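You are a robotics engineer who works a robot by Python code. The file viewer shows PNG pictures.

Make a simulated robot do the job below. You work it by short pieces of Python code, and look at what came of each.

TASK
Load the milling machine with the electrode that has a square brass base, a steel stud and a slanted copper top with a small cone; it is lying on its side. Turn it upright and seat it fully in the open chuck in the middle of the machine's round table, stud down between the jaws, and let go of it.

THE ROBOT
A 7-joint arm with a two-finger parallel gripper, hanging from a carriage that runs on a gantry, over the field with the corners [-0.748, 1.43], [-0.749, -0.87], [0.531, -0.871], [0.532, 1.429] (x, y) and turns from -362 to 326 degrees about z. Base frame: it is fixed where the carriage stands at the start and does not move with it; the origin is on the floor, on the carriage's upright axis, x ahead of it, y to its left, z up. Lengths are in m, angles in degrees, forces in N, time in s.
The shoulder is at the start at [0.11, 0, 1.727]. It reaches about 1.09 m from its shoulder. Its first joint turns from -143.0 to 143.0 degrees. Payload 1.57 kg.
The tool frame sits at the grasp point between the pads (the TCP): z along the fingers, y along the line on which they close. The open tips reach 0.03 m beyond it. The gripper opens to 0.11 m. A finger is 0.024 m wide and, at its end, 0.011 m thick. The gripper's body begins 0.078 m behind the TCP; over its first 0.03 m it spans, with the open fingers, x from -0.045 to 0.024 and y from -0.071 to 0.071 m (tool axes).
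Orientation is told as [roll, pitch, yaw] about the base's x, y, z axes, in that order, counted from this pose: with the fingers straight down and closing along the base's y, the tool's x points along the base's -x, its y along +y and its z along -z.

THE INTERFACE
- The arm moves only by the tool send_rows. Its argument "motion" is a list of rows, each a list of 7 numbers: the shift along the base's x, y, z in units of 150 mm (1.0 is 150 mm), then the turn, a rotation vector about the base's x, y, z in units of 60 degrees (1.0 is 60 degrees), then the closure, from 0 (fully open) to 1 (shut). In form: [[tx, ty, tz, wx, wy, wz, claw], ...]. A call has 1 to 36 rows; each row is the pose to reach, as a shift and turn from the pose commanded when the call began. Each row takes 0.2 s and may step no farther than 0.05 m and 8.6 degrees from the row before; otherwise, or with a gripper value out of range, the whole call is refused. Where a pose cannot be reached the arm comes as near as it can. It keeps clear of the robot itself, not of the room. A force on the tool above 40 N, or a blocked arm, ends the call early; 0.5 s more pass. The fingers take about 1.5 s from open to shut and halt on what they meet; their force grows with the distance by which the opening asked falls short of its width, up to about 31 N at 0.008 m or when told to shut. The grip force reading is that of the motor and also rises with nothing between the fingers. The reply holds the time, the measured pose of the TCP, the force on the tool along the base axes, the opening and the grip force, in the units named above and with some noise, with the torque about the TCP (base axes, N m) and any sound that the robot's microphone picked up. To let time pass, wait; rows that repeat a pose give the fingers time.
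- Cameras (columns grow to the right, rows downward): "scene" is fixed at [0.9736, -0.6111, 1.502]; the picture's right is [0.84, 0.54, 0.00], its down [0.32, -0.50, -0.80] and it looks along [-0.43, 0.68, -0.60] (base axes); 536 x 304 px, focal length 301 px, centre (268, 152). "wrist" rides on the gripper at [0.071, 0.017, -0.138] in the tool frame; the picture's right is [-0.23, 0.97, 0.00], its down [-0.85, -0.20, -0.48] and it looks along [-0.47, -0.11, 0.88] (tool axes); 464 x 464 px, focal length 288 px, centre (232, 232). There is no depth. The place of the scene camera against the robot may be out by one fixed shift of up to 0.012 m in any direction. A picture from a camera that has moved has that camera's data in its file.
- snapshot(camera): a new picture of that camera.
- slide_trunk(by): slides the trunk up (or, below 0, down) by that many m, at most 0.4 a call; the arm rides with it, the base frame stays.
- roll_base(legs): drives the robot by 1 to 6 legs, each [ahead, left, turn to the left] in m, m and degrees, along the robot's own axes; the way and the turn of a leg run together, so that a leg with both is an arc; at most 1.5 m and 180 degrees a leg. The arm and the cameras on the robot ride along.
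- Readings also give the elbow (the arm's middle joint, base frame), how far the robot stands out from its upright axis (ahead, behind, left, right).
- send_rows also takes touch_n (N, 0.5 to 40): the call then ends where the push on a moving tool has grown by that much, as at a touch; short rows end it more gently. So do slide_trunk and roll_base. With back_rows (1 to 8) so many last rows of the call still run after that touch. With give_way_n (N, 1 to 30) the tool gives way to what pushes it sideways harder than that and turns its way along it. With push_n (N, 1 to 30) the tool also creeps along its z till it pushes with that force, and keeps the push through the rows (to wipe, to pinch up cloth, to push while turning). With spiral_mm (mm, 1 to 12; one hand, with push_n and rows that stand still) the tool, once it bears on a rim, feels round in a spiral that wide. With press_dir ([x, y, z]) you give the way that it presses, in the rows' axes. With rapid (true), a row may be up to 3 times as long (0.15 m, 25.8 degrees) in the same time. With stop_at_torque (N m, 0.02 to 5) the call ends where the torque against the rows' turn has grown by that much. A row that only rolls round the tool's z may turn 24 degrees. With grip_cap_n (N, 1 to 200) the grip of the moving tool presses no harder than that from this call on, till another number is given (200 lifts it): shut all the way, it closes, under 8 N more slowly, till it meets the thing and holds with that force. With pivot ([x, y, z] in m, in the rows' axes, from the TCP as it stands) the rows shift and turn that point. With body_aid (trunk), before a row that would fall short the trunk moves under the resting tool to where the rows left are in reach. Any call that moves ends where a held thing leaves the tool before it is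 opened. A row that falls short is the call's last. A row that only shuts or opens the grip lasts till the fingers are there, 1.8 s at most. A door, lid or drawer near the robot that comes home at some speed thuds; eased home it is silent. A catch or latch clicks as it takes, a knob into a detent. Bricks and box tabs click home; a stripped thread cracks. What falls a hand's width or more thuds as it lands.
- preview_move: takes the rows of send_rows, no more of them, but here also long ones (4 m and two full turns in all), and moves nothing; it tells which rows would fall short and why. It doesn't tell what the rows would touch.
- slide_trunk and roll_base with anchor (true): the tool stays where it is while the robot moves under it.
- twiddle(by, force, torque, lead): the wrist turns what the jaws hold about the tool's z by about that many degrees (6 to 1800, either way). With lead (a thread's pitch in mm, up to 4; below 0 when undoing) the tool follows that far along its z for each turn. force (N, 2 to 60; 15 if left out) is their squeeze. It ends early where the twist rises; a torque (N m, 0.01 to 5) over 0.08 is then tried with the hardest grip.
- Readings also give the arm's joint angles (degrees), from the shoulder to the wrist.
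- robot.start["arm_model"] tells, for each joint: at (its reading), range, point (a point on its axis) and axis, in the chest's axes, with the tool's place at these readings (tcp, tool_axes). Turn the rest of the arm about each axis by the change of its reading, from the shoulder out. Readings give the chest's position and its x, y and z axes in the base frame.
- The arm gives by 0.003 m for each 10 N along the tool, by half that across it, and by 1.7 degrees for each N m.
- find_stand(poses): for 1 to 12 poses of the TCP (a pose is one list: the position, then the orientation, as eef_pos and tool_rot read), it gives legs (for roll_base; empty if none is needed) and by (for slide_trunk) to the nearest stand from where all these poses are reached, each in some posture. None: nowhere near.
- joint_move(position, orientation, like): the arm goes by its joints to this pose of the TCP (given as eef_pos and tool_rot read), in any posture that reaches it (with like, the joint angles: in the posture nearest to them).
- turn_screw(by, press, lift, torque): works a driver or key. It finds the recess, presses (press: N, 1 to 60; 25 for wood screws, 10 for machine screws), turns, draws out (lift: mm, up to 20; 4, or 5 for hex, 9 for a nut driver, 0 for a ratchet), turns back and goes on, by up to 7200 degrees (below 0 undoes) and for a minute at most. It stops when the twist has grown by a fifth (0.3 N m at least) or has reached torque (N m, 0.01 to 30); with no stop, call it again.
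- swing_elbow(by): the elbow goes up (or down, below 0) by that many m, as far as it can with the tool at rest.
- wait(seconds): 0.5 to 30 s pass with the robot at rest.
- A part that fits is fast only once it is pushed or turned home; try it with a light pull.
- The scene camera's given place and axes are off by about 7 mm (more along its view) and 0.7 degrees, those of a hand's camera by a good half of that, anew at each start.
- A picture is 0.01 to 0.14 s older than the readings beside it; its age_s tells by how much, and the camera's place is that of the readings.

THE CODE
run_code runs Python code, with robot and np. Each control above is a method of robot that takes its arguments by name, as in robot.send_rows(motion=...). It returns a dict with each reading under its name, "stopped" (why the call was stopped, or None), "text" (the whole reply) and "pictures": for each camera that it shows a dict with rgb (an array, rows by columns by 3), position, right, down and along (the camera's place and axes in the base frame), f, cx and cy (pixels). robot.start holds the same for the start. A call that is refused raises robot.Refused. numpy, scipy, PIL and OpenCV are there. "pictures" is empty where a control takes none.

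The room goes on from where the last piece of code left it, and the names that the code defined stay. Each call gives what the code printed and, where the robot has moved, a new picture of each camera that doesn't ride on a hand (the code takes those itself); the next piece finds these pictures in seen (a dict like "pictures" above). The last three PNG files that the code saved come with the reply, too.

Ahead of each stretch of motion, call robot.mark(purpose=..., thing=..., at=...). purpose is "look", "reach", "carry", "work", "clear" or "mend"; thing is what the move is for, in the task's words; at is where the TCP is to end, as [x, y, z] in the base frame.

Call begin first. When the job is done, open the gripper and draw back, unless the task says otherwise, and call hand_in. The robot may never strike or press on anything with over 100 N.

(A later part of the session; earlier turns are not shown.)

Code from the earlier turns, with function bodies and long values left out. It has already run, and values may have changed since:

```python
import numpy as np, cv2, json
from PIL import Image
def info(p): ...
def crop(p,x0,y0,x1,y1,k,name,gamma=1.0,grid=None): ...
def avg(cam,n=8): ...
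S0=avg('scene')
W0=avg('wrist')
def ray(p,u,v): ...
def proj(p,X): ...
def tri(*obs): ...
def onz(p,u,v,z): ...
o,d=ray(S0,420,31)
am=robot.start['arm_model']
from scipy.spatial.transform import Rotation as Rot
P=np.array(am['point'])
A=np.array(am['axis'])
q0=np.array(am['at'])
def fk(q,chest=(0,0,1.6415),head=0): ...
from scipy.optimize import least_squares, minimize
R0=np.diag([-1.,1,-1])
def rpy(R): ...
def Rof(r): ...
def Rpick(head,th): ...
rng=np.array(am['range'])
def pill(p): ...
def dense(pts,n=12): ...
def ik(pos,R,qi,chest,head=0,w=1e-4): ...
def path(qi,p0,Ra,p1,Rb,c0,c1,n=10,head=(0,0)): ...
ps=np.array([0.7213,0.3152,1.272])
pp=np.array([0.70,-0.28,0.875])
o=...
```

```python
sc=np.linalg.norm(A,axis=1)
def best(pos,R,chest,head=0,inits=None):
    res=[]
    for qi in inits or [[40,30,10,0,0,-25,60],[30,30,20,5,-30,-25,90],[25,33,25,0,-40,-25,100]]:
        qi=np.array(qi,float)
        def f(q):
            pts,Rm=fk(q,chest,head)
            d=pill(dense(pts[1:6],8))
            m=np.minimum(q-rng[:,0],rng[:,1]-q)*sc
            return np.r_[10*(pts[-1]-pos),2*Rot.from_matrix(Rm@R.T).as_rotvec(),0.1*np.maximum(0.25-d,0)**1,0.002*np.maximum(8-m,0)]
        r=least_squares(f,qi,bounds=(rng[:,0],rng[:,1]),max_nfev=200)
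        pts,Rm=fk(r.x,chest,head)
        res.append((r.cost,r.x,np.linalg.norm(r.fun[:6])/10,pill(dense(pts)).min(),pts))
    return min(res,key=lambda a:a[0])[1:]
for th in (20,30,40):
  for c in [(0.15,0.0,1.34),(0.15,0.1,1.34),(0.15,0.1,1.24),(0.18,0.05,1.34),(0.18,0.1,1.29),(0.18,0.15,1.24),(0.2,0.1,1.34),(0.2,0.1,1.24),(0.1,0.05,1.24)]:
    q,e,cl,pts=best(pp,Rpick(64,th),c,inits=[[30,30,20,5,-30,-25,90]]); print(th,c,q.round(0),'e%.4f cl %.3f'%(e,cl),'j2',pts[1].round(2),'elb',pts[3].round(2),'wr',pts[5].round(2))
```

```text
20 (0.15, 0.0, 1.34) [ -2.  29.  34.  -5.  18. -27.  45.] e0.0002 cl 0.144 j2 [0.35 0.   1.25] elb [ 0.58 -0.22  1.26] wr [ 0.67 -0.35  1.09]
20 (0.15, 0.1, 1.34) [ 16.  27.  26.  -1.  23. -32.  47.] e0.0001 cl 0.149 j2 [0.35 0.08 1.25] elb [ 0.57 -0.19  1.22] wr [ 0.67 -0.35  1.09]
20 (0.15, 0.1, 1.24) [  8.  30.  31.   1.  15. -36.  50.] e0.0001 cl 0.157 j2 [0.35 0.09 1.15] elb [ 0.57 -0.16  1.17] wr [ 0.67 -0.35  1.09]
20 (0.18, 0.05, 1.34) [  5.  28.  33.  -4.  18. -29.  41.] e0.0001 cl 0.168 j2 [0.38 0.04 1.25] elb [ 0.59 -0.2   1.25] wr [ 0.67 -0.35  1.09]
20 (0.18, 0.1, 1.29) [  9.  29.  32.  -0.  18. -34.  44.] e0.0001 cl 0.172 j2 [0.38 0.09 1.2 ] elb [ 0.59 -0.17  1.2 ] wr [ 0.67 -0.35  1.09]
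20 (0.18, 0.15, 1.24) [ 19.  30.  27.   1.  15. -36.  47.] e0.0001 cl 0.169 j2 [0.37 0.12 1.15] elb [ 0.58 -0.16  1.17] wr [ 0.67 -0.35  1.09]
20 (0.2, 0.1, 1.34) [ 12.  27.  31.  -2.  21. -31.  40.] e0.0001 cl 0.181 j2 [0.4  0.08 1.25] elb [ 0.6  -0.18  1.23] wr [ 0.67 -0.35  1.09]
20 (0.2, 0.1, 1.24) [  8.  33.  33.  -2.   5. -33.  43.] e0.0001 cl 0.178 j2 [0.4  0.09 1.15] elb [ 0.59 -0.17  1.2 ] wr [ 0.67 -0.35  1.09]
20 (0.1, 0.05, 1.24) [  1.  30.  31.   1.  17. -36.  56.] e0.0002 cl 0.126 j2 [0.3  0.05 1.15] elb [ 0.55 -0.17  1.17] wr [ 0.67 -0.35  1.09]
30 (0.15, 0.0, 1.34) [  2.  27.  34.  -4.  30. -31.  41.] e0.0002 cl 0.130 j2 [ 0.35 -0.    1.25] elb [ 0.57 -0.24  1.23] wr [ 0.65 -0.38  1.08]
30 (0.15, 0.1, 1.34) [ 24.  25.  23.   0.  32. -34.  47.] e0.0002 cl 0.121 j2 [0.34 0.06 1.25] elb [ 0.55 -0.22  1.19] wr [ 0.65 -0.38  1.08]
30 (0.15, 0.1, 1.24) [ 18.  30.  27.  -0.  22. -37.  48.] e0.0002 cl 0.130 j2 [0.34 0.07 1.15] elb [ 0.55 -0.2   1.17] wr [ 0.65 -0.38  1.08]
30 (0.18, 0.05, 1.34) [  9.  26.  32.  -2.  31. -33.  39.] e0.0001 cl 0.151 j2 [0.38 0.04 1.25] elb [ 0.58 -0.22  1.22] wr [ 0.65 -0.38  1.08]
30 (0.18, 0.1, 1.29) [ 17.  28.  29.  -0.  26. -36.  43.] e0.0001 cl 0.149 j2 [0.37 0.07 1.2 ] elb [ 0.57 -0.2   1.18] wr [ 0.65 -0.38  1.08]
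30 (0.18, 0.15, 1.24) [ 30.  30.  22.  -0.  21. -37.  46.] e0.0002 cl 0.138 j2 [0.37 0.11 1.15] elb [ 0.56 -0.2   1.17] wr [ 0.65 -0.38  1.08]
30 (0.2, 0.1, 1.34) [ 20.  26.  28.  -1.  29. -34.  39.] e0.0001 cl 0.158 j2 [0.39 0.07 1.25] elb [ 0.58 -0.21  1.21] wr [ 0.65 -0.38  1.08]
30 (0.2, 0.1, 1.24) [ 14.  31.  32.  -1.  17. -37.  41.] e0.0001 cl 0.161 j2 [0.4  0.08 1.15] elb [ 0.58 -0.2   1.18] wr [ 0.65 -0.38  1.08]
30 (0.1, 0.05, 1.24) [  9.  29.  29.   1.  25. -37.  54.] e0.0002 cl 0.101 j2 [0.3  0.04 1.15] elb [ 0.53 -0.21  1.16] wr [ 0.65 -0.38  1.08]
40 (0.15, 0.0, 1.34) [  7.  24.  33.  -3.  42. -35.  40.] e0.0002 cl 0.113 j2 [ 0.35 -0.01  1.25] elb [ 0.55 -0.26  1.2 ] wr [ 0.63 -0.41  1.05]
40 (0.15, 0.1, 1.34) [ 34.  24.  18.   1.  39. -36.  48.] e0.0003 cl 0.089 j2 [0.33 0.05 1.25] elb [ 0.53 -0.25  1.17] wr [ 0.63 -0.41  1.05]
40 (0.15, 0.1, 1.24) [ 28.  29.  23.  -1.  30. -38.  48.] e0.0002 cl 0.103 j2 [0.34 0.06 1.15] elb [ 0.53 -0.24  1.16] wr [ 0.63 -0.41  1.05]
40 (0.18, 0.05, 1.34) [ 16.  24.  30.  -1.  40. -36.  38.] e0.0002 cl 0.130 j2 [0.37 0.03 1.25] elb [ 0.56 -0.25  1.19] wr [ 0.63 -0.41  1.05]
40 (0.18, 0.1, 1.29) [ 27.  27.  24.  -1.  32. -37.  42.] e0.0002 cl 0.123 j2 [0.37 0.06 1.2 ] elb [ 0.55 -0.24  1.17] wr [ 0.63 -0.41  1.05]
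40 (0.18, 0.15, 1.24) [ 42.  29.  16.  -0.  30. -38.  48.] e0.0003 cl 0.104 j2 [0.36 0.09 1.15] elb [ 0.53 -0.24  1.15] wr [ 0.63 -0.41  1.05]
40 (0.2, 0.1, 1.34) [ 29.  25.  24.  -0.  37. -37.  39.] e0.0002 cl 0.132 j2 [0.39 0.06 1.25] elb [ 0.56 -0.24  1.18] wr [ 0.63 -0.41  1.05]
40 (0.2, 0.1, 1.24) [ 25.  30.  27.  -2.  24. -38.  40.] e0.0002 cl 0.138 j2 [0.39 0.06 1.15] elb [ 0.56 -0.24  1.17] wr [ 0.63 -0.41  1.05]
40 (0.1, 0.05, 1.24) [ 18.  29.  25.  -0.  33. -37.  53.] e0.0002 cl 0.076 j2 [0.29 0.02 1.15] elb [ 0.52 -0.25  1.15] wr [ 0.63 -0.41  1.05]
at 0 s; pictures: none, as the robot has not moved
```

```python
th=30
Ri=Rpick(180,th-90); pin=np.array([0.786,0.277,1.015]); ph=pin+[0,0,0.06]
for c in [(0.15,0.0,1.44),(0.15,-0.03,1.44),(0.15,0.0,1.50),(0.18,0.0,1.50),(0.18,-0.04,1.50),(0.18,-0.04,1.55),(0.15,-0.04,1.55),(0.15,0.0,1.6),(0.18,0.0,1.6),(0.12,-0.02,1.44)]:
    q,e,cl,pts=best(pp,Rpick(64,th),c,inits=[[10,25,30,-3,30,-25,50]]); print(c,'pick',q.round(0),'e%.4f cl %.3f'%(e,cl),'elb',pts[3].round(2))
    for p in (ph,pin):
        q,e,cl,pts=best(p,Ri,c,inits=[[-40,28,0,-12,0,10,40],[-80,28,20,-12,-20,10,40],[0,28,-20,-12,20,10,40]]); print('      ins',q.round(0),'e%.4f cl %.3f'%(e,cl),'elb',pts[3].round(2))
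```

```text
(0.15, 0.0, 1.44) pick [  8.  21.  28.  -2.  45. -30.  41.] e0.0002 cl 0.117 elb [ 0.57 -0.25  1.24]
      ins [-71.  34.  34. -17.  14.  11. -18.] e0.0001 cl 0.198 elb [0.58 0.22 1.41]
      ins [-73.  29.  31. -15.  15.  10.  -6.] e0.0000 cl 0.198 elb [0.57 0.26 1.36]
(0.15, -0.03, 1.44) pick [  1.  20.  31.  -3.  48. -29.  39.] e0.0002 cl 0.118 elb [ 0.57 -0.25  1.24]
      ins [-73.  33.  33. -16.  20.  11. -21.] e0.0000 cl 0.170 elb [0.57 0.21 1.41]
      ins [-77.  29.  32. -14.  22.   9. -11.] e0.0000 cl 0.170 elb [0.55 0.24 1.35]
(0.15, 0.0, 1.5) pick [ 17.  19.  21.  -1.  47. -28.  43.] e0.0003 cl 0.097 elb [ 0.56 -0.27  1.25]
      ins [-73.  29.  31. -15.  15.  10.  -6.] e0.0000 cl 0.198 elb [0.57 0.26 1.42]
      ins [-63.  26.  22. -15.  21.  12.   1.] e0.0000 cl 0.198 elb [0.59 0.28 1.36]
(0.18, 0.0, 1.5) pick [ 14.  18.  25.  -2.  50. -28.  37.] e0.0002 cl 0.124 elb [ 0.58 -0.26  1.25]
      ins [-77.  29.  33. -16.  14.  12.  -4.] e0.0000 cl 0.189 elb [0.58 0.26 1.42]
      ins [-72.  25.  26. -15.  19.  12.   4.] e0.0000 cl 0.189 elb [0.59 0.29 1.36]
(0.18, -0.04, 1.5) pick [  4.  17.  29.  -4.  56. -28.  34.] e0.0002 cl 0.126 elb [ 0.59 -0.27  1.26]
      ins [-79.  29.  32. -15.  23.  11. -10.] e0.0000 cl 0.150 elb [0.57 0.25 1.41]
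      ins [-86.  24.  32. -12.  31.   7.  -3.] e0.0000 cl 0.150 elb [0.53 0.27 1.35]
(0.18, -0.04, 1.55) pick [ 13.  16.  22.  -2.  56. -26.  37.] e0.0003 cl 0.107 elb [ 0.58 -0.28  1.26]
      ins [-85.  25.  32. -12.  29.   8.  -4.] e0.0000 cl 0.150 elb [0.54 0.27 1.41]
      ins [-92.  19.  32.  -9.  46.   4.  -3.] e0.0000 cl 0.150 elb [0.5  0.27 1.34]
(0.15, -0.04, 1.55) pick [ 17.  17.  19.  -0.  51. -26.  44.] e0.0004 cl 0.078 elb [ 0.56 -0.29  1.26]
      ins [-83.  24.  32. -11.  32.   6.  -7.] e0.0000 cl 0.161 elb [0.52 0.26 1.41]
      ins [-90.  18.  32.  -7.  53.   3. -10.] e0.0000 cl 0.161 elb [0.48 0.26 1.33]
(0.15, 0.0, 1.6) pick [ 50.  15.   0.   6.  27. -27.  59.] e0.0127 cl 0.019 elb [ 0.51 -0.28  1.24]
      ins [-65.  23.  22. -13.  24.  11.   3.] e0.0000 cl 0.198 elb [0.57 0.29 1.42]
      ins [-67.  20.  20.  -9.  34.   9.   3.] e0.0000 cl 0.198 elb [0.55 0.29 1.35]
(0.18, 0.0, 1.6) pick [ 49.  14.   3.   6.  31. -27.  55.] e0.0026 cl 0.039 elb [ 0.52 -0.28  1.24]
      ins [-61.  24.  18. -15.  25.  14.   5.] e0.0000 cl 0.189 elb [0.61 0.3  1.41]
      ins [-71.  19.  21. -11.  33.  10.   7.] e0.0000 cl 0.189 elb [0.56 0.3  1.36]
(0.12, -0.02, 1.44) pick [  7.  21.  27.  -2.  46. -29.  45.] e0.0002 cl 0.093 elb [ 0.55 -0.26  1.24]
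      ins [-69.  33.  32. -15.  20.   9. -22.] e0.0000 cl 0.193 elb [0.55 0.21 1.4 ]
      ins [-62.  29.  24. -15.  22.  11. -10.] e0.0000 cl 0.193 elb [0.57 0.24 1.35]
at 0 s; pictures: none, as the robot has not moved
```

```python
def jl(qa,qb,chest,n=8):
    for t in np.linspace(0,1,n+1):
        q=np.array(qa)*(1-t)+np.array(qb)*t; pts,Rm=fk(q,chest)
        print('%.2f'%t,'tcp',pts[-1].round(3),'rpy',rpy(Rm).round(0),'elb',pts[3].round(2),'wr',pts[5].round(2),'cl %.3f'%pill(dense(pts)).min())
C0=(0,0,1.6415); C1=(0.17,0.0,1.40)
Rp=Rpick(64,30)
def ikq3(pos,R,chest,q3,qi):
    def f(q):
        pts,Rm=fk(q,chest)
        return np.r_[pts[-1]-pos,0.2*Rot.from_matrix(Rm@R.T).as_rotvec(),0.001*(q[2]-q3)]
    r=least_squares(f,np.array(qi,float),bounds=(rng[:,0],rng[:,1])); return r.x,np.linalg.norm(r.fun[:6])
qp,e=ikq3(pp,Rp,C1,31,[10,25,30,-3,30,-25,50]); print(qp,e,pill(dense(fk(qp,C1)[0])).min())
pre=pp-Rp[:,2]*0.10
qpre,e=ikq3(pre,Rp,C1,31,qp); print(qpre,e,pill(dense(fk(qpre,C1)[0])).min())
for M1 in ([0.60,-0.03,1.26],[0.62,0.0,1.25]):
    qm,e=ikq3(np.array(M1),Rp,C0,28,[-20,28,30,-8,0,-25,90]); print(M1,qm,e)
    jl(q0,qm,C0); print(); jl(qm,qpre,C1)
rel=[(np.array([0.6,-0.03,1.26])-ps)/0.15]
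print(robot.preview_move(motion=[list(map(float,np.r_[rel[0],Rot.from_matrix(Rp@R0.T).as_rotvec(degrees=True)/60,0]))]))
```

```text
[  6.8406  24.1012  31.      -4.9302  36.3871 -28.9578  35.0392] 1.7493377764860856e-08 0.1381519937554371
[ 13.5555  30.0397  31.      -5.9225  18.8393 -30.0187  36.4847] 1.751716820299496e-11 0.11812163366030964
[0.6, -0.03, 1.26] [ -6.8782  37.      29.2694 -17.      13.611  -15.5967  57.4089] 0.004440697380530578
0.00 tcp [0.722 0.315 1.272] rpy [-0. -0. -0.] elb [0.54 0.2  1.56] wr [0.72 0.32 1.5 ] cl 0.233
0.12 tcp [0.749 0.237 1.263] rpy [  1.   1. -14.] elb [0.56 0.15 1.58] wr [0.75 0.23 1.5 ] cl 0.231
0.25 tcp [0.758 0.161 1.257] rpy [  2.   3. -27.] elb [0.57 0.1  1.6 ] wr [0.76 0.15 1.49] cl 0.229
0.38 tcp [0.751 0.093 1.253] rpy [  3.   5. -42.] elb [0.58 0.05 1.62] wr [0.76 0.07 1.48] cl 0.228
0.50 tcp [0.73  0.037 1.249] rpy [  5.   9. -56.] elb [0.57 0.   1.64] wr [ 0.73 -0.    1.48] cl 0.213
0.62 tcp [ 0.701 -0.003  1.247] rpy [  6.  13. -70.] elb [ 0.55 -0.05  1.65] wr [ 0.7  -0.06  1.47] cl 0.182
0.75 tcp [ 0.667 -0.027  1.247] rpy [  6.  18. -85.] elb [ 0.53 -0.09  1.66] wr [ 0.65 -0.1   1.47] cl 0.144
0.88 tcp [ 0.633 -0.036  1.25 ] rpy [   4.   24. -100.] elb [ 0.5  -0.13  1.66] wr [ 0.6  -0.13  1.46] cl 0.100
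1.00 tcp [ 0.602 -0.031  1.257] rpy [  -1.   30. -116.] elb [ 0.46 -0.17  1.66] wr [ 0.55 -0.14  1.46] cl 0.052

0.00 tcp [ 0.772 -0.031  1.016] rpy [  -1.   30. -116.] elb [ 0.63 -0.17  1.42] wr [ 0.72 -0.14  1.22] cl 0.190
0.12 tcp [ 0.773 -0.07   1.004] rpy [  -1.   30. -117.] elb [ 0.63 -0.18  1.41] wr [ 0.72 -0.18  1.21] cl 0.183
0.25 tcp [ 0.77  -0.109  0.994] rpy [  -1.   30. -117.] elb [ 0.62 -0.2   1.4 ] wr [ 0.72 -0.22  1.19] cl 0.174
0.38 tcp [ 0.764 -0.149  0.985] rpy [  -1.   30. -117.] elb [ 0.61 -0.22  1.39] wr [ 0.71 -0.25  1.19] cl 0.166
0.50 tcp [ 0.753 -0.187  0.977] rpy [  -1.   30. -117.] elb [ 0.61 -0.23  1.37] wr [ 0.7  -0.29  1.18] cl 0.157
0.62 tcp [ 0.739 -0.224  0.971] rpy [  -0.   30. -117.] elb [ 0.6  -0.25  1.36] wr [ 0.69 -0.33  1.17] cl 0.148
0.75 tcp [ 0.722 -0.26   0.967] rpy [  -0.   30. -117.] elb [ 0.59 -0.26  1.35] wr [ 0.67 -0.36  1.17] cl 0.138
0.88 tcp [ 0.702 -0.294  0.963] rpy [  -0.   30. -117.] elb [ 0.57 -0.28  1.34] wr [ 0.65 -0.4   1.17] cl 0.128
1.00 tcp [ 0.678 -0.325  0.962] rpy [   0.   30. -116.] elb [ 0.56 -0.29  1.33] wr [ 0.63 -0.43  1.16] cl 0.118
[0.62, 0.0, 1.25] [ -9.7069  36.2751  28.0769 -17.      18.8025 -14.6367  57.4588] 3.148569415352311e-05
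0.00 tcp [0.722 0.315 1.272] rpy [-0. -0. -0.] elb [0.54 0.2  1.56] wr [0.72 0.32 1.5 ] cl 0.233
0.12 tcp [0.745 0.246 1.26 ] rpy [  1.   1. -13.] elb [0.56 0.16 1.58] wr [0.75 0.24 1.49] cl 0.232
0.25 tcp [0.753 0.18  1.252] rpy [  3.   3. -26.] elb [0.57 0.11 1.6 ] wr [0.76 0.16 1.48] cl 0.231
0.38 tcp [0.748 0.121 1.246] rpy [  5.   6. -40.] elb [0.58 0.07 1.61] wr [0.75 0.09 1.48] cl 0.231
0.50 tcp [0.732 0.072 1.242] rpy [  6.  10. -54.] elb [0.57 0.02 1.63] wr [0.73 0.02 1.47] cl 0.224
0.62 tcp [0.707 0.035 1.24 ] rpy [  7.  14. -69.] elb [ 0.56 -0.03  1.64] wr [ 0.7  -0.03  1.46] cl 0.198
0.75 tcp [0.679 0.011 1.24 ] rpy [  7.  19. -84.] elb [ 0.54 -0.07  1.65] wr [ 0.66 -0.07  1.46] cl 0.164
0.88 tcp [ 0.649 -0.     1.243] rpy [  5.  25. -99.] elb [ 0.51 -0.11  1.66] wr [ 0.61 -0.09  1.45] cl 0.125
1.00 tcp [ 0.62 -0.    1.25] rpy [  -0.   30. -116.] elb [ 0.48 -0.14  1.66] wr [ 0.57 -0.1   1.45] cl 0.082

0.00 tcp [ 0.79  -0.     1.008] rpy [  -0.   30. -116.] elb [ 0.65 -0.14  1.42] wr [ 0.74 -0.1   1.21] cl 0.191
0.12 tcp [ 0.792 -0.043  0.998] rpy [   0.   30. -116.] elb [ 0.65 -0.16  1.4 ] wr [ 0.74 -0.15  1.2 ] cl 0.190
0.25 tcp [ 0.79  -0.086  0.988] rpy [   0.   30. -116.] elb [ 0.64 -0.18  1.39] wr [ 0.74 -0.19  1.19] cl 0.188
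0.38 tcp [ 0.782 -0.129  0.98 ] rpy [   0.   30. -116.] elb [ 0.63 -0.2   1.38] wr [ 0.73 -0.23  1.18] cl 0.177
0.50 tcp [ 0.77  -0.172  0.973] rpy [   1.   30. -116.] elb [ 0.62 -0.22  1.37] wr [ 0.72 -0.28  1.17] cl 0.166
0.62 tcp [ 0.753 -0.214  0.968] rpy [   1.   30. -116.] elb [ 0.61 -0.24  1.36] wr [ 0.7  -0.32  1.17] cl 0.154
0.75 tcp [ 0.732 -0.253  0.964] rpy [   1.   30. -116.] elb [ 0.59 -0.26  1.35] wr [ 0.68 -0.36  1.17] cl 0.142
0.88 tcp [ 0.707 -0.291  0.962] rpy [   0.   30. -116.] elb [ 0.58 -0.28  1.34] wr [ 0.65 -0.39  1.16] cl 0.130
1.00 tcp [ 0.678 -0.325  0.962] rpy [   0.   30. -116.] elb [ 0.56 -0.29  1.33] wr [ 0.63 -0.43  1.16] cl 0.118
{'stopped': None, 'text': 'would fall short: row 1 (row 1: joint 3, 6 at its end (1 is at the shoulder); short by 0.226 m and 73.0 degrees; another posture of the arm reaches the last pose; with body_aid the robot looks for a place from which the rows are in reach)', 'would fall short': 'row 1 (row 1: joint 3, 6 at its end (1 is at the shoulder); short by 0.226 m and 73.0 degrees; another posture of the arm reaches the last pose; with body_aid the robot looks for a place from which the rows are in reach)', 'pictures': {}}
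at 0 s; pictures: scene
```

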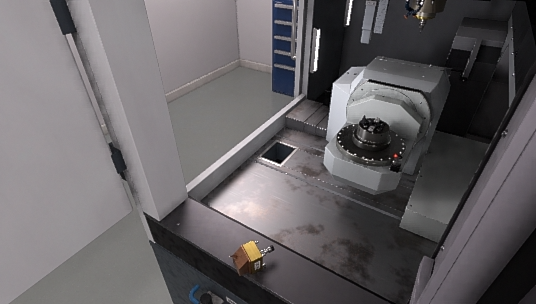

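```python
pre=pp+np.array([0,0,0.075])-Rp[:,2]*0.02
qpre,e=ikq3(pre,Rp,C1,32,qp); print(pre,qpre,e,pill(dense(fk(qpre,C1)[0])).min())
for M1,yaw,pt,q3 in (([0.67,0.04,1.26],-80,25,22),([0.66,0.02,1.26],-90,30,22)):
    qm,e=ikq3(np.array(M1),Rof([0,pt,yaw]),C0,q3,[-20,28,30,-8,0,-25,90]); print(M1,qm,e)
    jl(q0,qm,C0,6); print(); jl(qm,qpre,C1,6)
```

```text
[ 0.6956 -0.289   0.9673] [  9.4756  31.303   32.      -7.4484  16.6161 -28.2413  38.357 ] 7.709338444688952e-12 0.12846093064984512
[0.67, 0.04, 1.26] [-18.2466  34.2162  22.      -8.6015  11.9945 -26.445   52.2988] 3.6633446021745403e-10
0.00 tcp [0.722 0.315 1.272] rpy [-0. -0. -0.] elb [0.54 0.2  1.56] wr [0.72 0.32 1.5 ] cl 0.233
0.17 tcp [0.741 0.25  1.267] rpy [  0.   2. -13.] elb [0.56 0.16 1.58] wr [0.75 0.25 1.5 ] cl 0.236
0.33 tcp [0.747 0.188 1.264] rpy [  1.   5. -26.] elb [0.57 0.12 1.59] wr [0.77 0.18 1.5 ] cl 0.239
0.50 tcp [0.74  0.135 1.263] rpy [  1.   9. -39.] elb [0.57 0.08 1.61] wr [0.76 0.11 1.49] cl 0.242
0.67 tcp [0.723 0.091 1.261] rpy [  2.  13. -53.] elb [0.57 0.04 1.62] wr [0.75 0.04 1.49] cl 0.244
0.83 tcp [0.698 0.059 1.26 ] rpy [  2.  19. -66.] elb [0.56 0.   1.63] wr [ 0.72 -0.01  1.48] cl 0.221
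1.00 tcp [0.67 0.04 1.26] rpy [ -0.  25. -80.] elb [ 0.54 -0.04  1.64] wr [ 0.69 -0.06  1.47] cl 0.189

0.00 tcp [0.84  0.04  1.018] rpy [ -0.  25. -80.] elb [ 0.71 -0.04  1.4 ] wr [ 0.86 -0.06  1.23] cl 0.192
0.17 tcp [ 0.833 -0.021  1.009] rpy [ -0.  26. -86.] elb [ 0.7  -0.08  1.39] wr [ 0.84 -0.12  1.22] cl 0.192
0.33 tcp [ 0.818 -0.081  0.999] rpy [ -0.  27. -92.] elb [ 0.68 -0.13  1.38] wr [ 0.82 -0.19  1.21] cl 0.191
0.50 tcp [ 0.797 -0.138  0.991] rpy [ -0.  28. -98.] elb [ 0.66 -0.17  1.37] wr [ 0.78 -0.25  1.2 ] cl 0.188
0.67 tcp [ 0.769 -0.193  0.982] rpy [  -0.   29. -104.] elb [ 0.63 -0.21  1.36] wr [ 0.74 -0.3   1.19] cl 0.177
0.83 tcp [ 0.735 -0.243  0.974] rpy [  -0.   30. -110.] elb [ 0.6  -0.24  1.35] wr [ 0.7  -0.35  1.18] cl 0.153
1.00 tcp [ 0.696 -0.289  0.967] rpy [   0.   30. -116.] elb [ 0.57 -0.27  1.34] wr [ 0.64 -0.39  1.17] cl 0.128
[0.66, 0.02, 1.26] [-11.8168  34.6175  22.     -10.9579  16.8834 -24.2152  52.5558] 3.537674883992351e-10
0.00 tcp [0.722 0.315 1.272] rpy [-0. -0. -0.] elb [0.54 0.2  1.56] wr [0.72 0.32 1.5 ] cl 0.233
0.17 tcp [0.741 0.241 1.263] rpy [  1.   3. -14.] elb [0.56 0.15 1.58] wr [0.75 0.24 1.5 ] cl 0.233
0.33 tcp [0.745 0.172 1.258] rpy [  1.   7. -28.] elb [0.57 0.11 1.6 ] wr [0.77 0.15 1.49] cl 0.233
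0.50 tcp [0.734 0.114 1.255] rpy [  3.  11. -43.] elb [0.58 0.06 1.61] wr [0.76 0.08 1.48] cl 0.233
0.67 tcp [0.714 0.068 1.254] rpy [  3.  17. -58.] elb [0.57 0.01 1.63] wr [0.74 0.   1.48] cl 0.219
0.83 tcp [0.688 0.037 1.256] rpy [  2.  23. -74.] elb [ 0.55 -0.04  1.64] wr [ 0.7  -0.05  1.47] cl 0.188
1.00 tcp [0.66 0.02 1.26] rpy [ -0.  30. -90.] elb [ 0.53 -0.08  1.64] wr [ 0.66 -0.1   1.46] cl 0.149

0.00 tcp [0.83  0.02  1.018] rpy [ -0.  30. -90.] elb [ 0.7  -0.08  1.4 ] wr [ 0.83 -0.1   1.22] cl 0.191
0.17 tcp [ 0.824 -0.036  1.009] rpy [ -0.  30. -94.] elb [ 0.68 -0.12  1.39] wr [ 0.82 -0.15  1.21] cl 0.190
0.33 tcp [ 0.811 -0.091  0.999] rpy [ -0.  31. -99.] elb [ 0.67 -0.16  1.38] wr [ 0.79 -0.21  1.2 ] cl 0.189
0.50 tcp [ 0.792 -0.145  0.99 ] rpy [  -0.   31. -103.] elb [ 0.65 -0.19  1.37] wr [ 0.77 -0.26  1.19] cl 0.186
0.67 tcp [ 0.766 -0.196  0.982] rpy [  -0.   31. -107.] elb [ 0.62 -0.22  1.36] wr [ 0.73 -0.31  1.18] cl 0.169
0.83 tcp [ 0.734 -0.245  0.974] rpy [  -0.   30. -112.] elb [ 0.6  -0.25  1.35] wr [ 0.69 -0.35  1.18] cl 0.149
1.00 tcp [ 0.696 -0.289  0.967] rpy [   0.   30. -116.] elb [ 0.57 -0.27  1.34] wr [ 0.64 -0.39  1.17] cl 0.128
at 0 s; pictures: none, as the robot has not moved
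```

```python
def show(r):
    print({k:r[k] for k in r if k not in('text','pictures')}); 
def L(a): return [float(v) for v in a]
M1=np.array([0.66,0.04,1.21]); Rm1=Rof([0,28,-85])
qm,e=ikq3(M1,Rm1,C0,22,[-20,28,30,-8,0,-25,90]); print(qm,e); jl(q0,qm,C0,4)
robot.mark(purpose='reach',thing='electrode',at=L(M1))
r=robot.joint_move(position=L(M1),orientation=L(rpy(Rm1)),like=L(qm)); show(r)
W1=avg('wrist',6); crop(W1,0,0,464,464,2,'w.png',0.7,20);
```

```text
[-15.757   31.9554  22.      -9.5136  20.178  -24.3182  48.6094] 7.248667658867479e-14
0.00 tcp [0.722 0.315 1.272] rpy [-0. -0. -0.] elb [0.54 0.2  1.56] wr [0.72 0.32 1.5 ] cl 0.233
0.25 tcp [0.737 0.221 1.246] rpy [  1.   6. -19.] elb [0.57 0.14 1.58] wr [0.76 0.21 1.48] cl 0.236
0.50 tcp [0.726 0.14  1.227] rpy [  3.  13. -39.] elb [0.58 0.07 1.59] wr [0.76 0.1  1.45] cl 0.238
0.75 tcp [0.697 0.079 1.215] rpy [  3.  20. -61.] elb [0.57 0.01 1.6 ] wr [0.73 0.   1.43] cl 0.224
1.00 tcp [0.66 0.04 1.21] rpy [ -0.  28. -85.] elb [ 0.54 -0.05  1.6 ] wr [ 0.67 -0.07  1.42] cl 0.179
{'stopped': 'the arm was blocked; the commanded pose is now the measured one', 'time_s': 2.7, 'eef_pos': [0.6983, 0.0825, 1.2026], 'tool_rot': [5.2, 30.3, -76.7], 'force': [0.1, 0.1, -0.1], 'ft_torque': [0.0, 0.01, -0.03], 'opening': 0.1102, 'gripper_force': 0.1, 'joint angles': [-18.9, 16.8, 22.5, 14.2, 63.0, -38.2, 86.0], 'elbow': [0.4884, -0.0685, 1.4057], 'the head leant on something, up to 18 N': '', 'trunk travel left (down, up)': [-0.575, 0.02], 'robot x, y, heading': [-0.0022, 0.0, -0.1], 'stands out': [0.773, 0.14, 0.119, 0.152], 'chest position': [-0.0001, -0.0, 1.6369], 'chest axes': [[1.0, 0.0001, 0.0001], [-0.0001, 1.0, 0.0], [-0.0001, 0.0, 1.0]], 'stops so far': 1}
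at 3 s; pictures: scene, w.png
```

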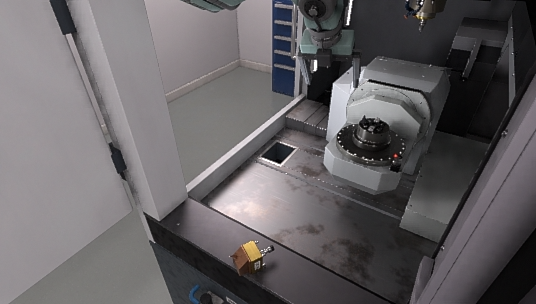

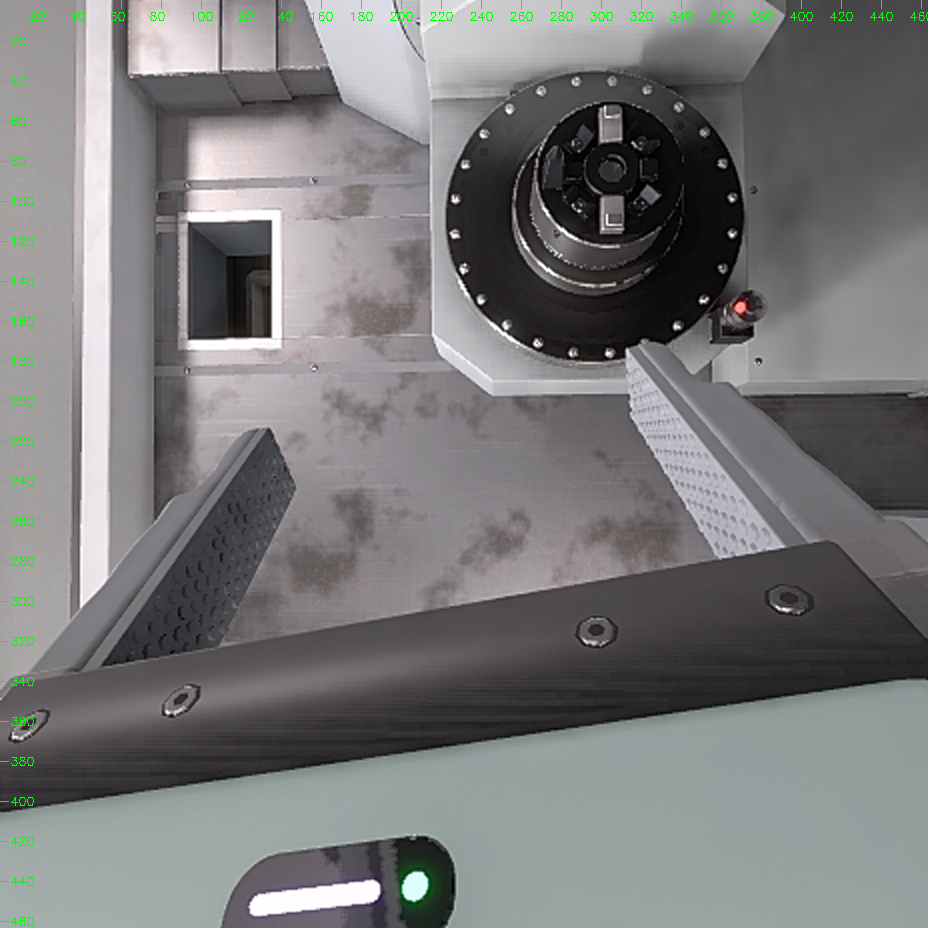

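```python
print(r['text'])
q=np.array(r['joint angles']); ch=np.array(r['chest position'])
pts,Rm=fk(q,ch); print(pts,rpy(Rm))
S1=avg('scene',6)
im=crop(S1,130,0,400,110,5,'a.png',0.6,20)
for u,v in proj(S1,pts): 
    print(round(u),round(v))
jl(q0,q,C0,6)
crop(W1,260,40,350,130,11,'c.png',0.5,10);
```

```text
time_s: 2.7
eef_pos: [0.6983, 0.0825, 1.2026]
tool_rot: [5.2, 30.3, -76.7]
force: [0.1, 0.1, -0.1]
ft_torque: [0.0, 0.01, -0.03]
opening: 0.1102
gripper_force: 0.1
joint angles: [-18.9, 16.8, 22.5, 14.2, 63.0, -38.2, 86.0]
elbow: [0.4884, -0.0685, 1.4057]
the head leant on something, up to 18 N
trunk travel left (down, up): [-0.575, 0.02]
robot x, y, heading: [-0.0022, 0.0, -0.1]
stands out: [0.773, 0.14, 0.119, 0.152]
chest position: [-0.0001, -0.0, 1.6369]
chest axes: [[1.0, 0.0001, 0.0001], [-0.0001, 1.0, 0.0], [-0.0001, 0.0, 1.0]]
stops so far: 1
stopped: the arm was blocked; the commanded pose is now the measured one
[[ 0.1099  0.      1.7219]
 [ 0.1936  0.0287  1.5474]
 [ 0.2838  0.0723  1.465 ]
 [ 0.4876 -0.052   1.3612]
 [ 0.547  -0.0584  1.3872]
 [ 0.7115 -0.0228  1.3698]
 [ 0.7099  0.0077  1.3182]
 [ 0.7052  0.0957  1.1693]] [  5.2179  30.2011 -76.6721]
86 -197
142 -94
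187 -54
220 7
239 -3
318 13
321 36
327 86
0.00 tcp [0.722 0.315 1.272] rpy [-0. -0. -0.] elb [0.54 0.2  1.56] wr [0.72 0.32 1.5 ] cl 0.233
0.17 tcp [0.729 0.304 1.24 ] rpy [  8.   8. -16.] elb [0.56 0.16 1.52] wr [0.75 0.26 1.47] cl 0.236
0.33 tcp [0.738 0.28  1.214] rpy [ 12.  17. -31.] elb [0.56 0.12 1.48] wr [0.77 0.21 1.43] cl 0.239
0.50 tcp [0.745 0.243 1.194] rpy [ 13.  23. -44.] elb [0.56 0.08 1.44] wr [0.77 0.14 1.4 ] cl 0.243
0.67 tcp [0.743 0.196 1.18 ] rpy [ 11.  28. -57.] elb [0.54 0.04 1.4 ] wr [0.76 0.08 1.38] cl 0.237
0.83 tcp [0.731 0.144 1.173] rpy [  9.  30. -68.] elb [ 0.52 -0.01  1.38] wr [0.74 0.02 1.37] cl 0.202
1.00 tcp [0.705 0.096 1.174] rpy [  5.  30. -77.] elb [ 0.49 -0.05  1.37] wr [ 0.71 -0.02  1.37] cl 0.154
at 3 s; pictures: a.png, c.png
```

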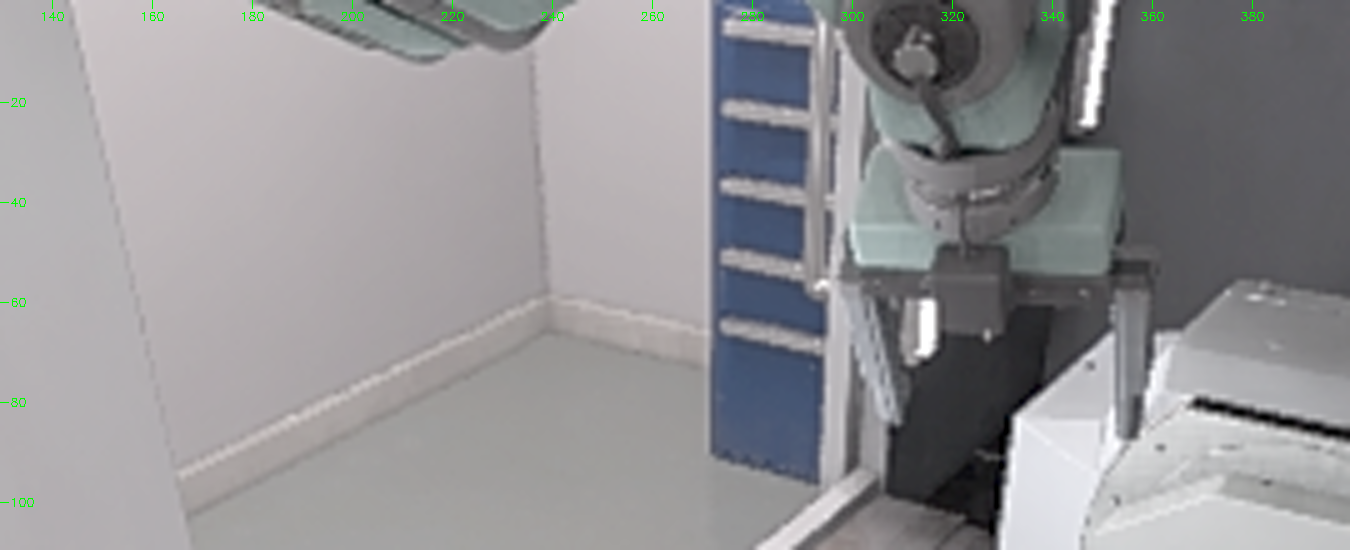

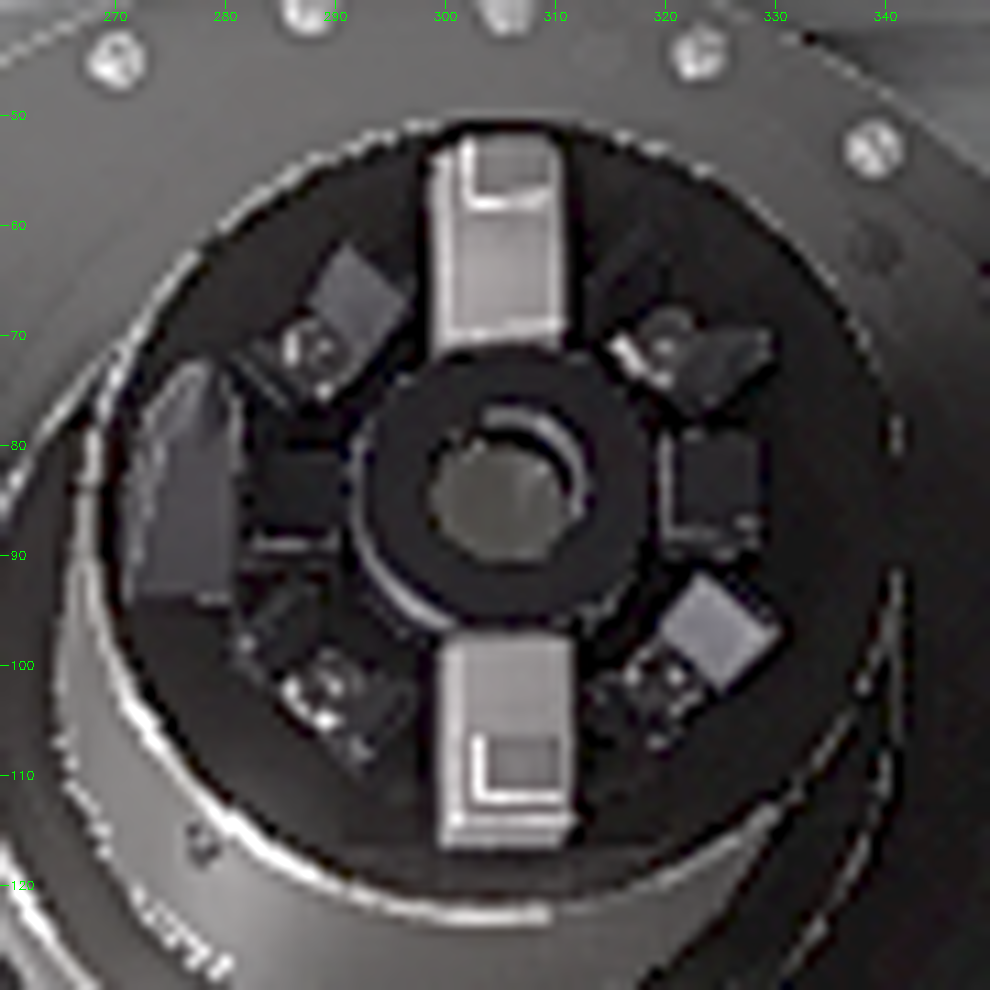

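```python
def rot(ax,d):
    c,s=np.cos(np.radians(d)),np.sin(np.radians(d))
    return {'x':np.array([[1,0,0],[0,c,-s],[0,s,c]]),'y':np.array([[c,0,s],[0,1,0],[-s,0,c]]),'z':np.array([[c,-s,0],[s,c,0],[0,0,1]])}[ax]
# (joint, axis, sign, length after)
CH=[(0,'z',-1,0.085)]+[(1,'y',-1,0.065)]*3+[(2,'x',-1,0.065)]*2+[(3,'y',-1,0.065)]*4+[(4,'z',-1,0.06)]+[(5,'y',-1,0.065)]*2+[(5,'y',-1,0.06)]+[(6,'z',-1,0.173)]
def fk(q,chest=(0,0,1.6415),head=0):
    Rm=rot('z',head); p=np.array(chest)+Rm@np.array([0.11,0,0.085]); pts=[p]
    for j,ax,sg,l in CH:
        Rm=Rm@rot(ax,sg*q[j]); p=p+Rm[:,2]*-l; pts.append(p)
    return np.array(pts),Rm@R0
pts,Rm=fk(q0); print(pts-[0,0,1.6415],rpy(Rm)); print(P)
pts,Rm=fk(q,ch); print(pts,rpy(Rm)); print(r['eef_pos'],r['elbow'])
print('clear',pill(pts))
for u,v in [(38,200),(55,200),(77,200),(40,20),(55,20)]: print(onz(W1,u,v,0.85))
```

```text
[[ 0.11    0.      0.085 ]
 [ 0.11    0.      0.    ]
 [ 0.1416  0.0065 -0.0564]
 [ 0.1965  0.0177 -0.0893]
 [ 0.2602  0.0307 -0.0901]
 [ 0.3204  0.0553 -0.0908]
 [ 0.3748  0.0908 -0.0915]
 [ 0.4293  0.1262 -0.0893]
 [ 0.4836  0.1615 -0.0843]
 [ 0.5377  0.1966 -0.0764]
 [ 0.5915  0.2315 -0.0656]
 [ 0.6411  0.2638 -0.0556]
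 [ 0.6911  0.2962 -0.0817]
 [ 0.721   0.3155 -0.1361]
 [ 0.721   0.3155 -0.1961]
 [ 0.7211  0.3154 -0.3691]] [-0.0338 -0.0289 -0.0094]
[[ 0.11    0.      0.085 ]
 [ 0.1967  0.0177 -0.0895]
 [ 0.3208  0.0554 -0.0911]
 [ 0.5387  0.1971 -0.0766]
 [ 0.5926  0.232  -0.0658]
 [ 0.7215  0.3156 -0.1368]
 [ 0.7215  0.3156 -0.1968]]
[[ 0.1099  0.      1.7219]
 [ 0.1099  0.      1.6369]
 [ 0.1277  0.0061  1.5747]
 [ 0.1617  0.0177  1.5205]
 [ 0.2091  0.034   1.4791]
 [ 0.2609  0.0254  1.4408]
 [ 0.3093 -0.0066  1.4115]
 [ 0.3658 -0.0343  1.3954]
 [ 0.4271 -0.0561  1.3935]
 [ 0.4892 -0.0706  1.4058]
 [ 0.5485 -0.0769  1.4317]
 [ 0.6032 -0.0827  1.4555]
 [ 0.6654 -0.067   1.4451]
 [ 0.7039 -0.0359  1.4029]
 [ 0.7023 -0.0054  1.3513]
 [ 0.6976  0.0826  1.2024]] [  5.2388  30.2027 -76.6444]
[0.6983, 0.0825, 1.2026] [0.4884, -0.0685, 1.4057]
clear [0.2875 0.2875 0.2783 0.2635 0.2501 0.2215 0.1796 0.1507 0.13   0.1391
 0.1757 0.2186 0.2814 0.3296 0.3431 0.3929]
[0.3341 0.1553 0.85  ]
[0.3657 0.1547 0.85  ]
[0.4065 0.154  0.85  ]
[0.3335 0.492  0.85  ]
[0.3621 0.4908 0.85  ]
at 3 s; pictures: none, as the robot has not moved
```

```python
for t in (0.9,1.0,1.05,1.1,1.15,1.2,1.25):
    qq=q0+(q-q0)*t; pts,Rm=fk(qq,ch); print(t,qq.round(1),pts[-1],rpy(Rm).round(0),'cl %.3f'%pill(dense(pts,4)).min())
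sc=np.array([1,3,2,4,1,3,1.])
def family(pos,R,chest,head=0,q3s=range(-30,37,6),seeds=None):
    out=[]
    for q3 in q3s:
        found=[]
        for qi in seeds or ([0,30,q3,-10,0,-25,50],[0,10,q3,15,40,-35,80],[0,20,q3,0,-40,-20,100],[-40,20,q3,0,0,20,0]):
            def f(q):
                pts,Rm=fk(q,chest,head)
                return np.r_[pts[-1]-pos,0.2*Rot.from_matrix(Rm@R.T).as_rotvec(),0.01*(q[2]-q3)]
            rr=least_squares(f,np.clip(np.array(qi,float),rng[:,0]+.1,rng[:,1]-.1),bounds=(rng[:,0],rng[:,1]),max_nfev=60)
            if np.linalg.norm(rr.fun)<1e-3 and not any(np.abs(rr.x-g).max()<2 for g in found):
                found.append(rr.x); pts,_=fk(rr.x,chest,head); out.append((rr.x,pill(dense(pts,4)).min(),pts))
    return out
print('M1')
for qq,cl,pts in family(M1,Rm1,ch): print(qq.round(1),'cl %.3f'%cl,'elb',pts[9].round(2),'zmax %.2f'%pts[4:,2].max())
print('pick')
for qq,cl,pts in family(pp,Rp,(0.17,0,1.40),q3s=range(0,37,6)): print(qq.round(1),'cl %.3f'%cl,'elb',pts[9].round(2))
```

```text
0.9 [-18.2  18.1  19.2  13.   56.7 -37.7  80.7] [0.7125 0.1085 1.1996] [  7.  31. -72.] cl 0.153
1.0 [-18.9  16.8  22.5  14.2  63.  -38.2  86. ] [0.6976 0.0826 1.2024] [  5.  30. -77.] cl 0.130
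1.05 [-19.3  16.2  24.2  14.8  66.2 -38.5  88.6] [0.6888 0.0708 1.2042] [  4.  30. -79.] cl 0.118
1.1 [-19.6  15.5  25.8  15.4  69.3 -38.7  91.3] [0.6789 0.06   1.2063] [  3.  29. -81.] cl 0.106
1.15 [-20.   14.9  27.5  15.9  72.5 -39.   93.9] [0.6681 0.0502 1.2084] [  2.  28. -83.] cl 0.096
1.2 [-20.4  14.2  29.2  16.5  75.7 -39.2  96.6] [0.6563 0.0414 1.2106] [  0.  27. -85.] cl 0.085
1.25 [-20.7  13.6  30.8  17.1  78.8 -39.5  99.2] [0.6436 0.0335 1.2126] [ -1.  26. -86.] cl 0.075
M1
[-22.2  14.4  30.   15.5  75.8 -39.   94.8] cl 0.088 elb [ 0.46 -0.11  1.41] zmax 1.47
[-33.8  14.2  36.   12.2  78.8 -38.3  88.8] cl 0.104 elb [ 0.45 -0.09  1.43] zmax 1.48
[ -33.8   14.2   36.    12.2 -101.2   38.3  -91.2] cl 0.104 elb [ 0.45 -0.09  1.43] zmax 1.48
pick
[ 32.2  11.5  18.   18.4  63.5 -38.7  86.8] cl 0.000 elb [ 0.46 -0.29  1.09]
[  32.2   11.5   18.    18.4 -116.5   38.7  -93.2] cl 0.000 elb [ 0.46 -0.29  1.09]
[ 23.   35.4  24.  -17.   12.2 -18.1  39.3] cl 0.081 elb [ 0.56 -0.33  1.3 ]
[ 23.5  11.1  24.   16.7  71.7 -37.3  85.4] cl 0.000 elb [ 0.46 -0.29  1.1 ]
[  23.5   11.1   24.    16.7 -108.3   37.3  -94.6] cl 0.000 elb [ 0.46 -0.29  1.1 ]
[ 14.1  35.   30.  -14.9   9.2 -20.   39.1] cl 0.096 elb [ 0.56 -0.31  1.29]
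[ 13.1  10.5  30.   14.3  79.4 -36.1  82.3] cl 0.000 elb [ 0.46 -0.28  1.12]
[  13.1   10.5   30.    14.3 -100.6   36.1  -97.7] cl 0.000 elb [ 0.46 -0.28  1.12]
[  1.2  32.7  36.  -10.7  13.5 -24.   37.7] cl 0.118 elb [ 0.57 -0.28  1.28]
[ -0.4   9.6  36.   10.4  86.3 -35.2  76.5] cl 0.006 elb [ 0.47 -0.27  1.14]
[  -0.4    9.6   36.    10.4  -93.7   35.2 -103.5] cl 0.006 elb [ 0.47 -0.27  1.14]
at 3 s; pictures: none, as the robot has not moved
```

```python
for x in (1.0,1.1,1.2,1.3):
    rr=robot.find_stand(poses=[[x,0.1,1.2,0,0,0]]); print(x,rr['text'].replace('\n',' '))
def opt(pos,R,cx,seed,mar=3.0,head=0):
    def un(v): return v[:7],(cx,v[7],v[8])
    def f(v):
        qq,c=un(v); pts,Rm=fk(qq,c,head); d=pill(pts)
        m=np.minimum(qq-rng[:,0],rng[:,1]-qq)
        return np.r_[10*(pts[-1]-pos),2*Rot.from_matrix(Rm@R.T).as_rotvec(),np.maximum(0.26-d,0)**2,0.01*np.maximum(mar-m,0)]
    rr=least_squares(f,np.array(seed,float),bounds=(np.r_[rng[:,0],-0.3,1.1],np.r_[rng[:,1],0.5,1.64]),max_nfev=300,x_scale=[10]*7+[.1,.1])
    qq,c=un(rr.x); pts,_=fk(qq,c,head)
    return qq,np.array(c),np.linalg.norm(rr.fun[:6])/10,pill(dense(pts,4)).min(),pts
for th in (10,20,30):
    for cx in (0.17,0.2,0.24):
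        qq,c,e,cl,pts=opt(pp,Rpick(64,th),cx,[10,30,30,-10,10,-22,40,0.05,1.38]); print(th,c.round(3),qq.round(1),'e%.4f cl %.3f'%(e,cl),pts[9].round(2))
```

```text
1.0 legs: [[0.5284, -0.4499, 0.0]] by: -0.1
1.1 legs: None by: None
1.2 legs: None by: None
1.3 legs: None by: None
10 [0.17  0.153 1.183] [  0.6  34.   33.    1.7  -3.4 -36.   49.5] e0.0000 cl 0.192 [ 0.59 -0.12  1.16]
10 [0.2   0.177 1.185] [  4.2  34.   33.    1.6  -3.9 -36.   46. ] e0.0000 cl 0.205 [ 0.6  -0.12  1.16]
10 [0.24  0.204 1.188] [  8.6  34.   33.    1.4  -4.4 -36.   41.4] e0.0000 cl 0.221 [ 0.62 -0.11  1.17]
20 [0.17  0.13  1.212] [  4.5  33.7  33.   -0.1   4.6 -36.   47.9] e0.0001 cl 0.161 [ 0.57 -0.17  1.18]
20 [0.2   0.151 1.22 ] [  7.9  33.5  33.   -0.2   4.3 -36.   44.4] e0.0000 cl 0.176 [ 0.59 -0.16  1.18]
20 [0.24  0.175 1.229] [ 12.2  33.2  33.   -0.4   3.9 -36.   40. ] e0.0000 cl 0.194 [ 0.6  -0.16  1.18]
30 [0.17 0.1  1.25] [  7.5  32.2  33.1  -1.6  14.9 -36.   45.6] e0.0001 cl 0.135 [ 0.56 -0.21  1.18]
30 [0.2   0.117 1.262] [ 10.6  31.8  33.1  -1.8  14.7 -36.   42.1] e0.0001 cl 0.151 [ 0.57 -0.21  1.19]
30 [0.24  0.066 1.435] [  8.9  26.7  33.   -6.6  27.5 -28.4  30.8] e0.0000 cl 0.172 [ 0.6  -0.24  1.26]
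at 3 s; pictures: scene
```

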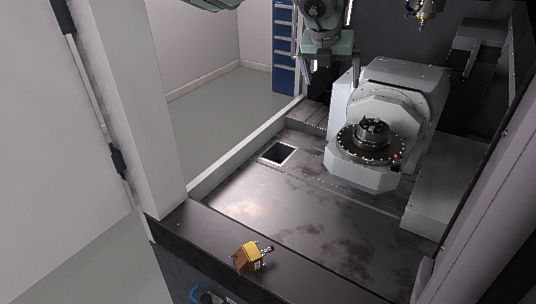

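```python
for x in (0.82,0.85,0.88,0.91,0.94,0.97):
    rr=robot.find_stand(poses=[[x,0.1,1.2,0,0,0]]); print(x,rr['text'].replace('\n',' '))
for x in (1.05,1.1,1.15,1.2,1.25,1.3):
    rr=robot.find_stand(poses=[[x,0.15,1.2,0,-80,0]]); print('h',x,rr['text'].replace('\n',' '))
```

```text
0.82 legs: [[0.15, 0.3, 0.0]] by: -0.2
0.85 legs: [[0.15, 0.0, 0.0]] by: -0.2
0.88 legs: [[0.15, 0.0, 0.0]] by: -0.2
0.91 legs: [[0.15, 0.0, 0.0]] by: -0.2
0.94 legs: [[0.15, 0.075, 0.0]] by: -0.2
0.97 legs: [[0.5284, -0.4499, 0.0]] by: -0.1
h 1.05 legs: [[0.075, 0.0, 0.0]] by: -0.3
h 1.1 legs: [[0.15, 0.075, 0.0]] by: -0.2
h 1.15 legs: [[0.15, 0.075, 0.0]] by: -0.3
h 1.2 legs: [[0.15, 0.075, 0.0]] by: -0.4
h 1.25 legs: [[0.5284, -0.4499, 0.0], [0.0, 0.0, 15.0]] by: -0.5
h 1.3 legs: [[0.5284, -0.4499, 0.0], [0.0, 0.0, 30.0]] by: -0.5
at 3 s; pictures: scene
```

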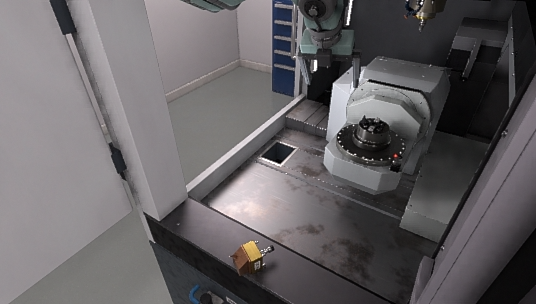

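```python
def rect(p,c,z,half=0.06,res=0.0002,gamma=0.5):
    n=int(2*half/res); g=(np.arange(n)+0.5)*res-half
    X,Y=np.meshgrid(c[0]+g,c[1]-g); uv=proj(p,np.stack([X.ravel(),Y.ravel(),np.full(X.size,z)],1))-0.5
    im=cv2.remap(p['rgb'],uv[:,0].reshape(n,n).astype(np.float32),uv[:,1].reshape(n,n).astype(np.float32),cv2.INTER_CUBIC)
    im=((im/255.)**gamma*255).astype(np.uint8)
    for k in range(-int(half*100),int(half*100)+1):
        t=int(n/2+k*0.01/res); cv2.line(im,(t,0),(t,10 if k else 25),(0,255,0),1); cv2.line(im,(0,t),(10 if k else 25,t),(0,255,0),1)
    return im
B,e=tri((W0,217.3,188),(W1,306.2,84.2)); print(B,e)
print('jaw blocks',tri((W0,194,193.5),(W1,307.2,109.5)),tri((W0,240.5,182),(W1,306.5,55.5)))
print('red',tri((W0,189,238.3),(W1,370.3,153.6)))
Image.fromarray(np.hstack([rect(W0,B,B[2]),rect(W1,B,B[2])])).save('a.png')
Image.fromarray(np.hstack([rect(W0,B,B[2]-0.06,0.13,0.0004),rect(W1,B,B[2]-0.06,0.13,0.0004)])).save('b.png')
```

```text
[0.7908 0.2755 0.9946] [0.002, 0.002]
jaw blocks (array([0.7897, 0.2398, 1.0003]), [0.0017, 0.0017]) (array([0.7905, 0.312 , 0.9955]), [0.0008, 0.0008])
red (array([0.8863, 0.1959, 0.9545]), [0.0017, 0.0017])
at 3 s; pictures: a.png, b.png
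```

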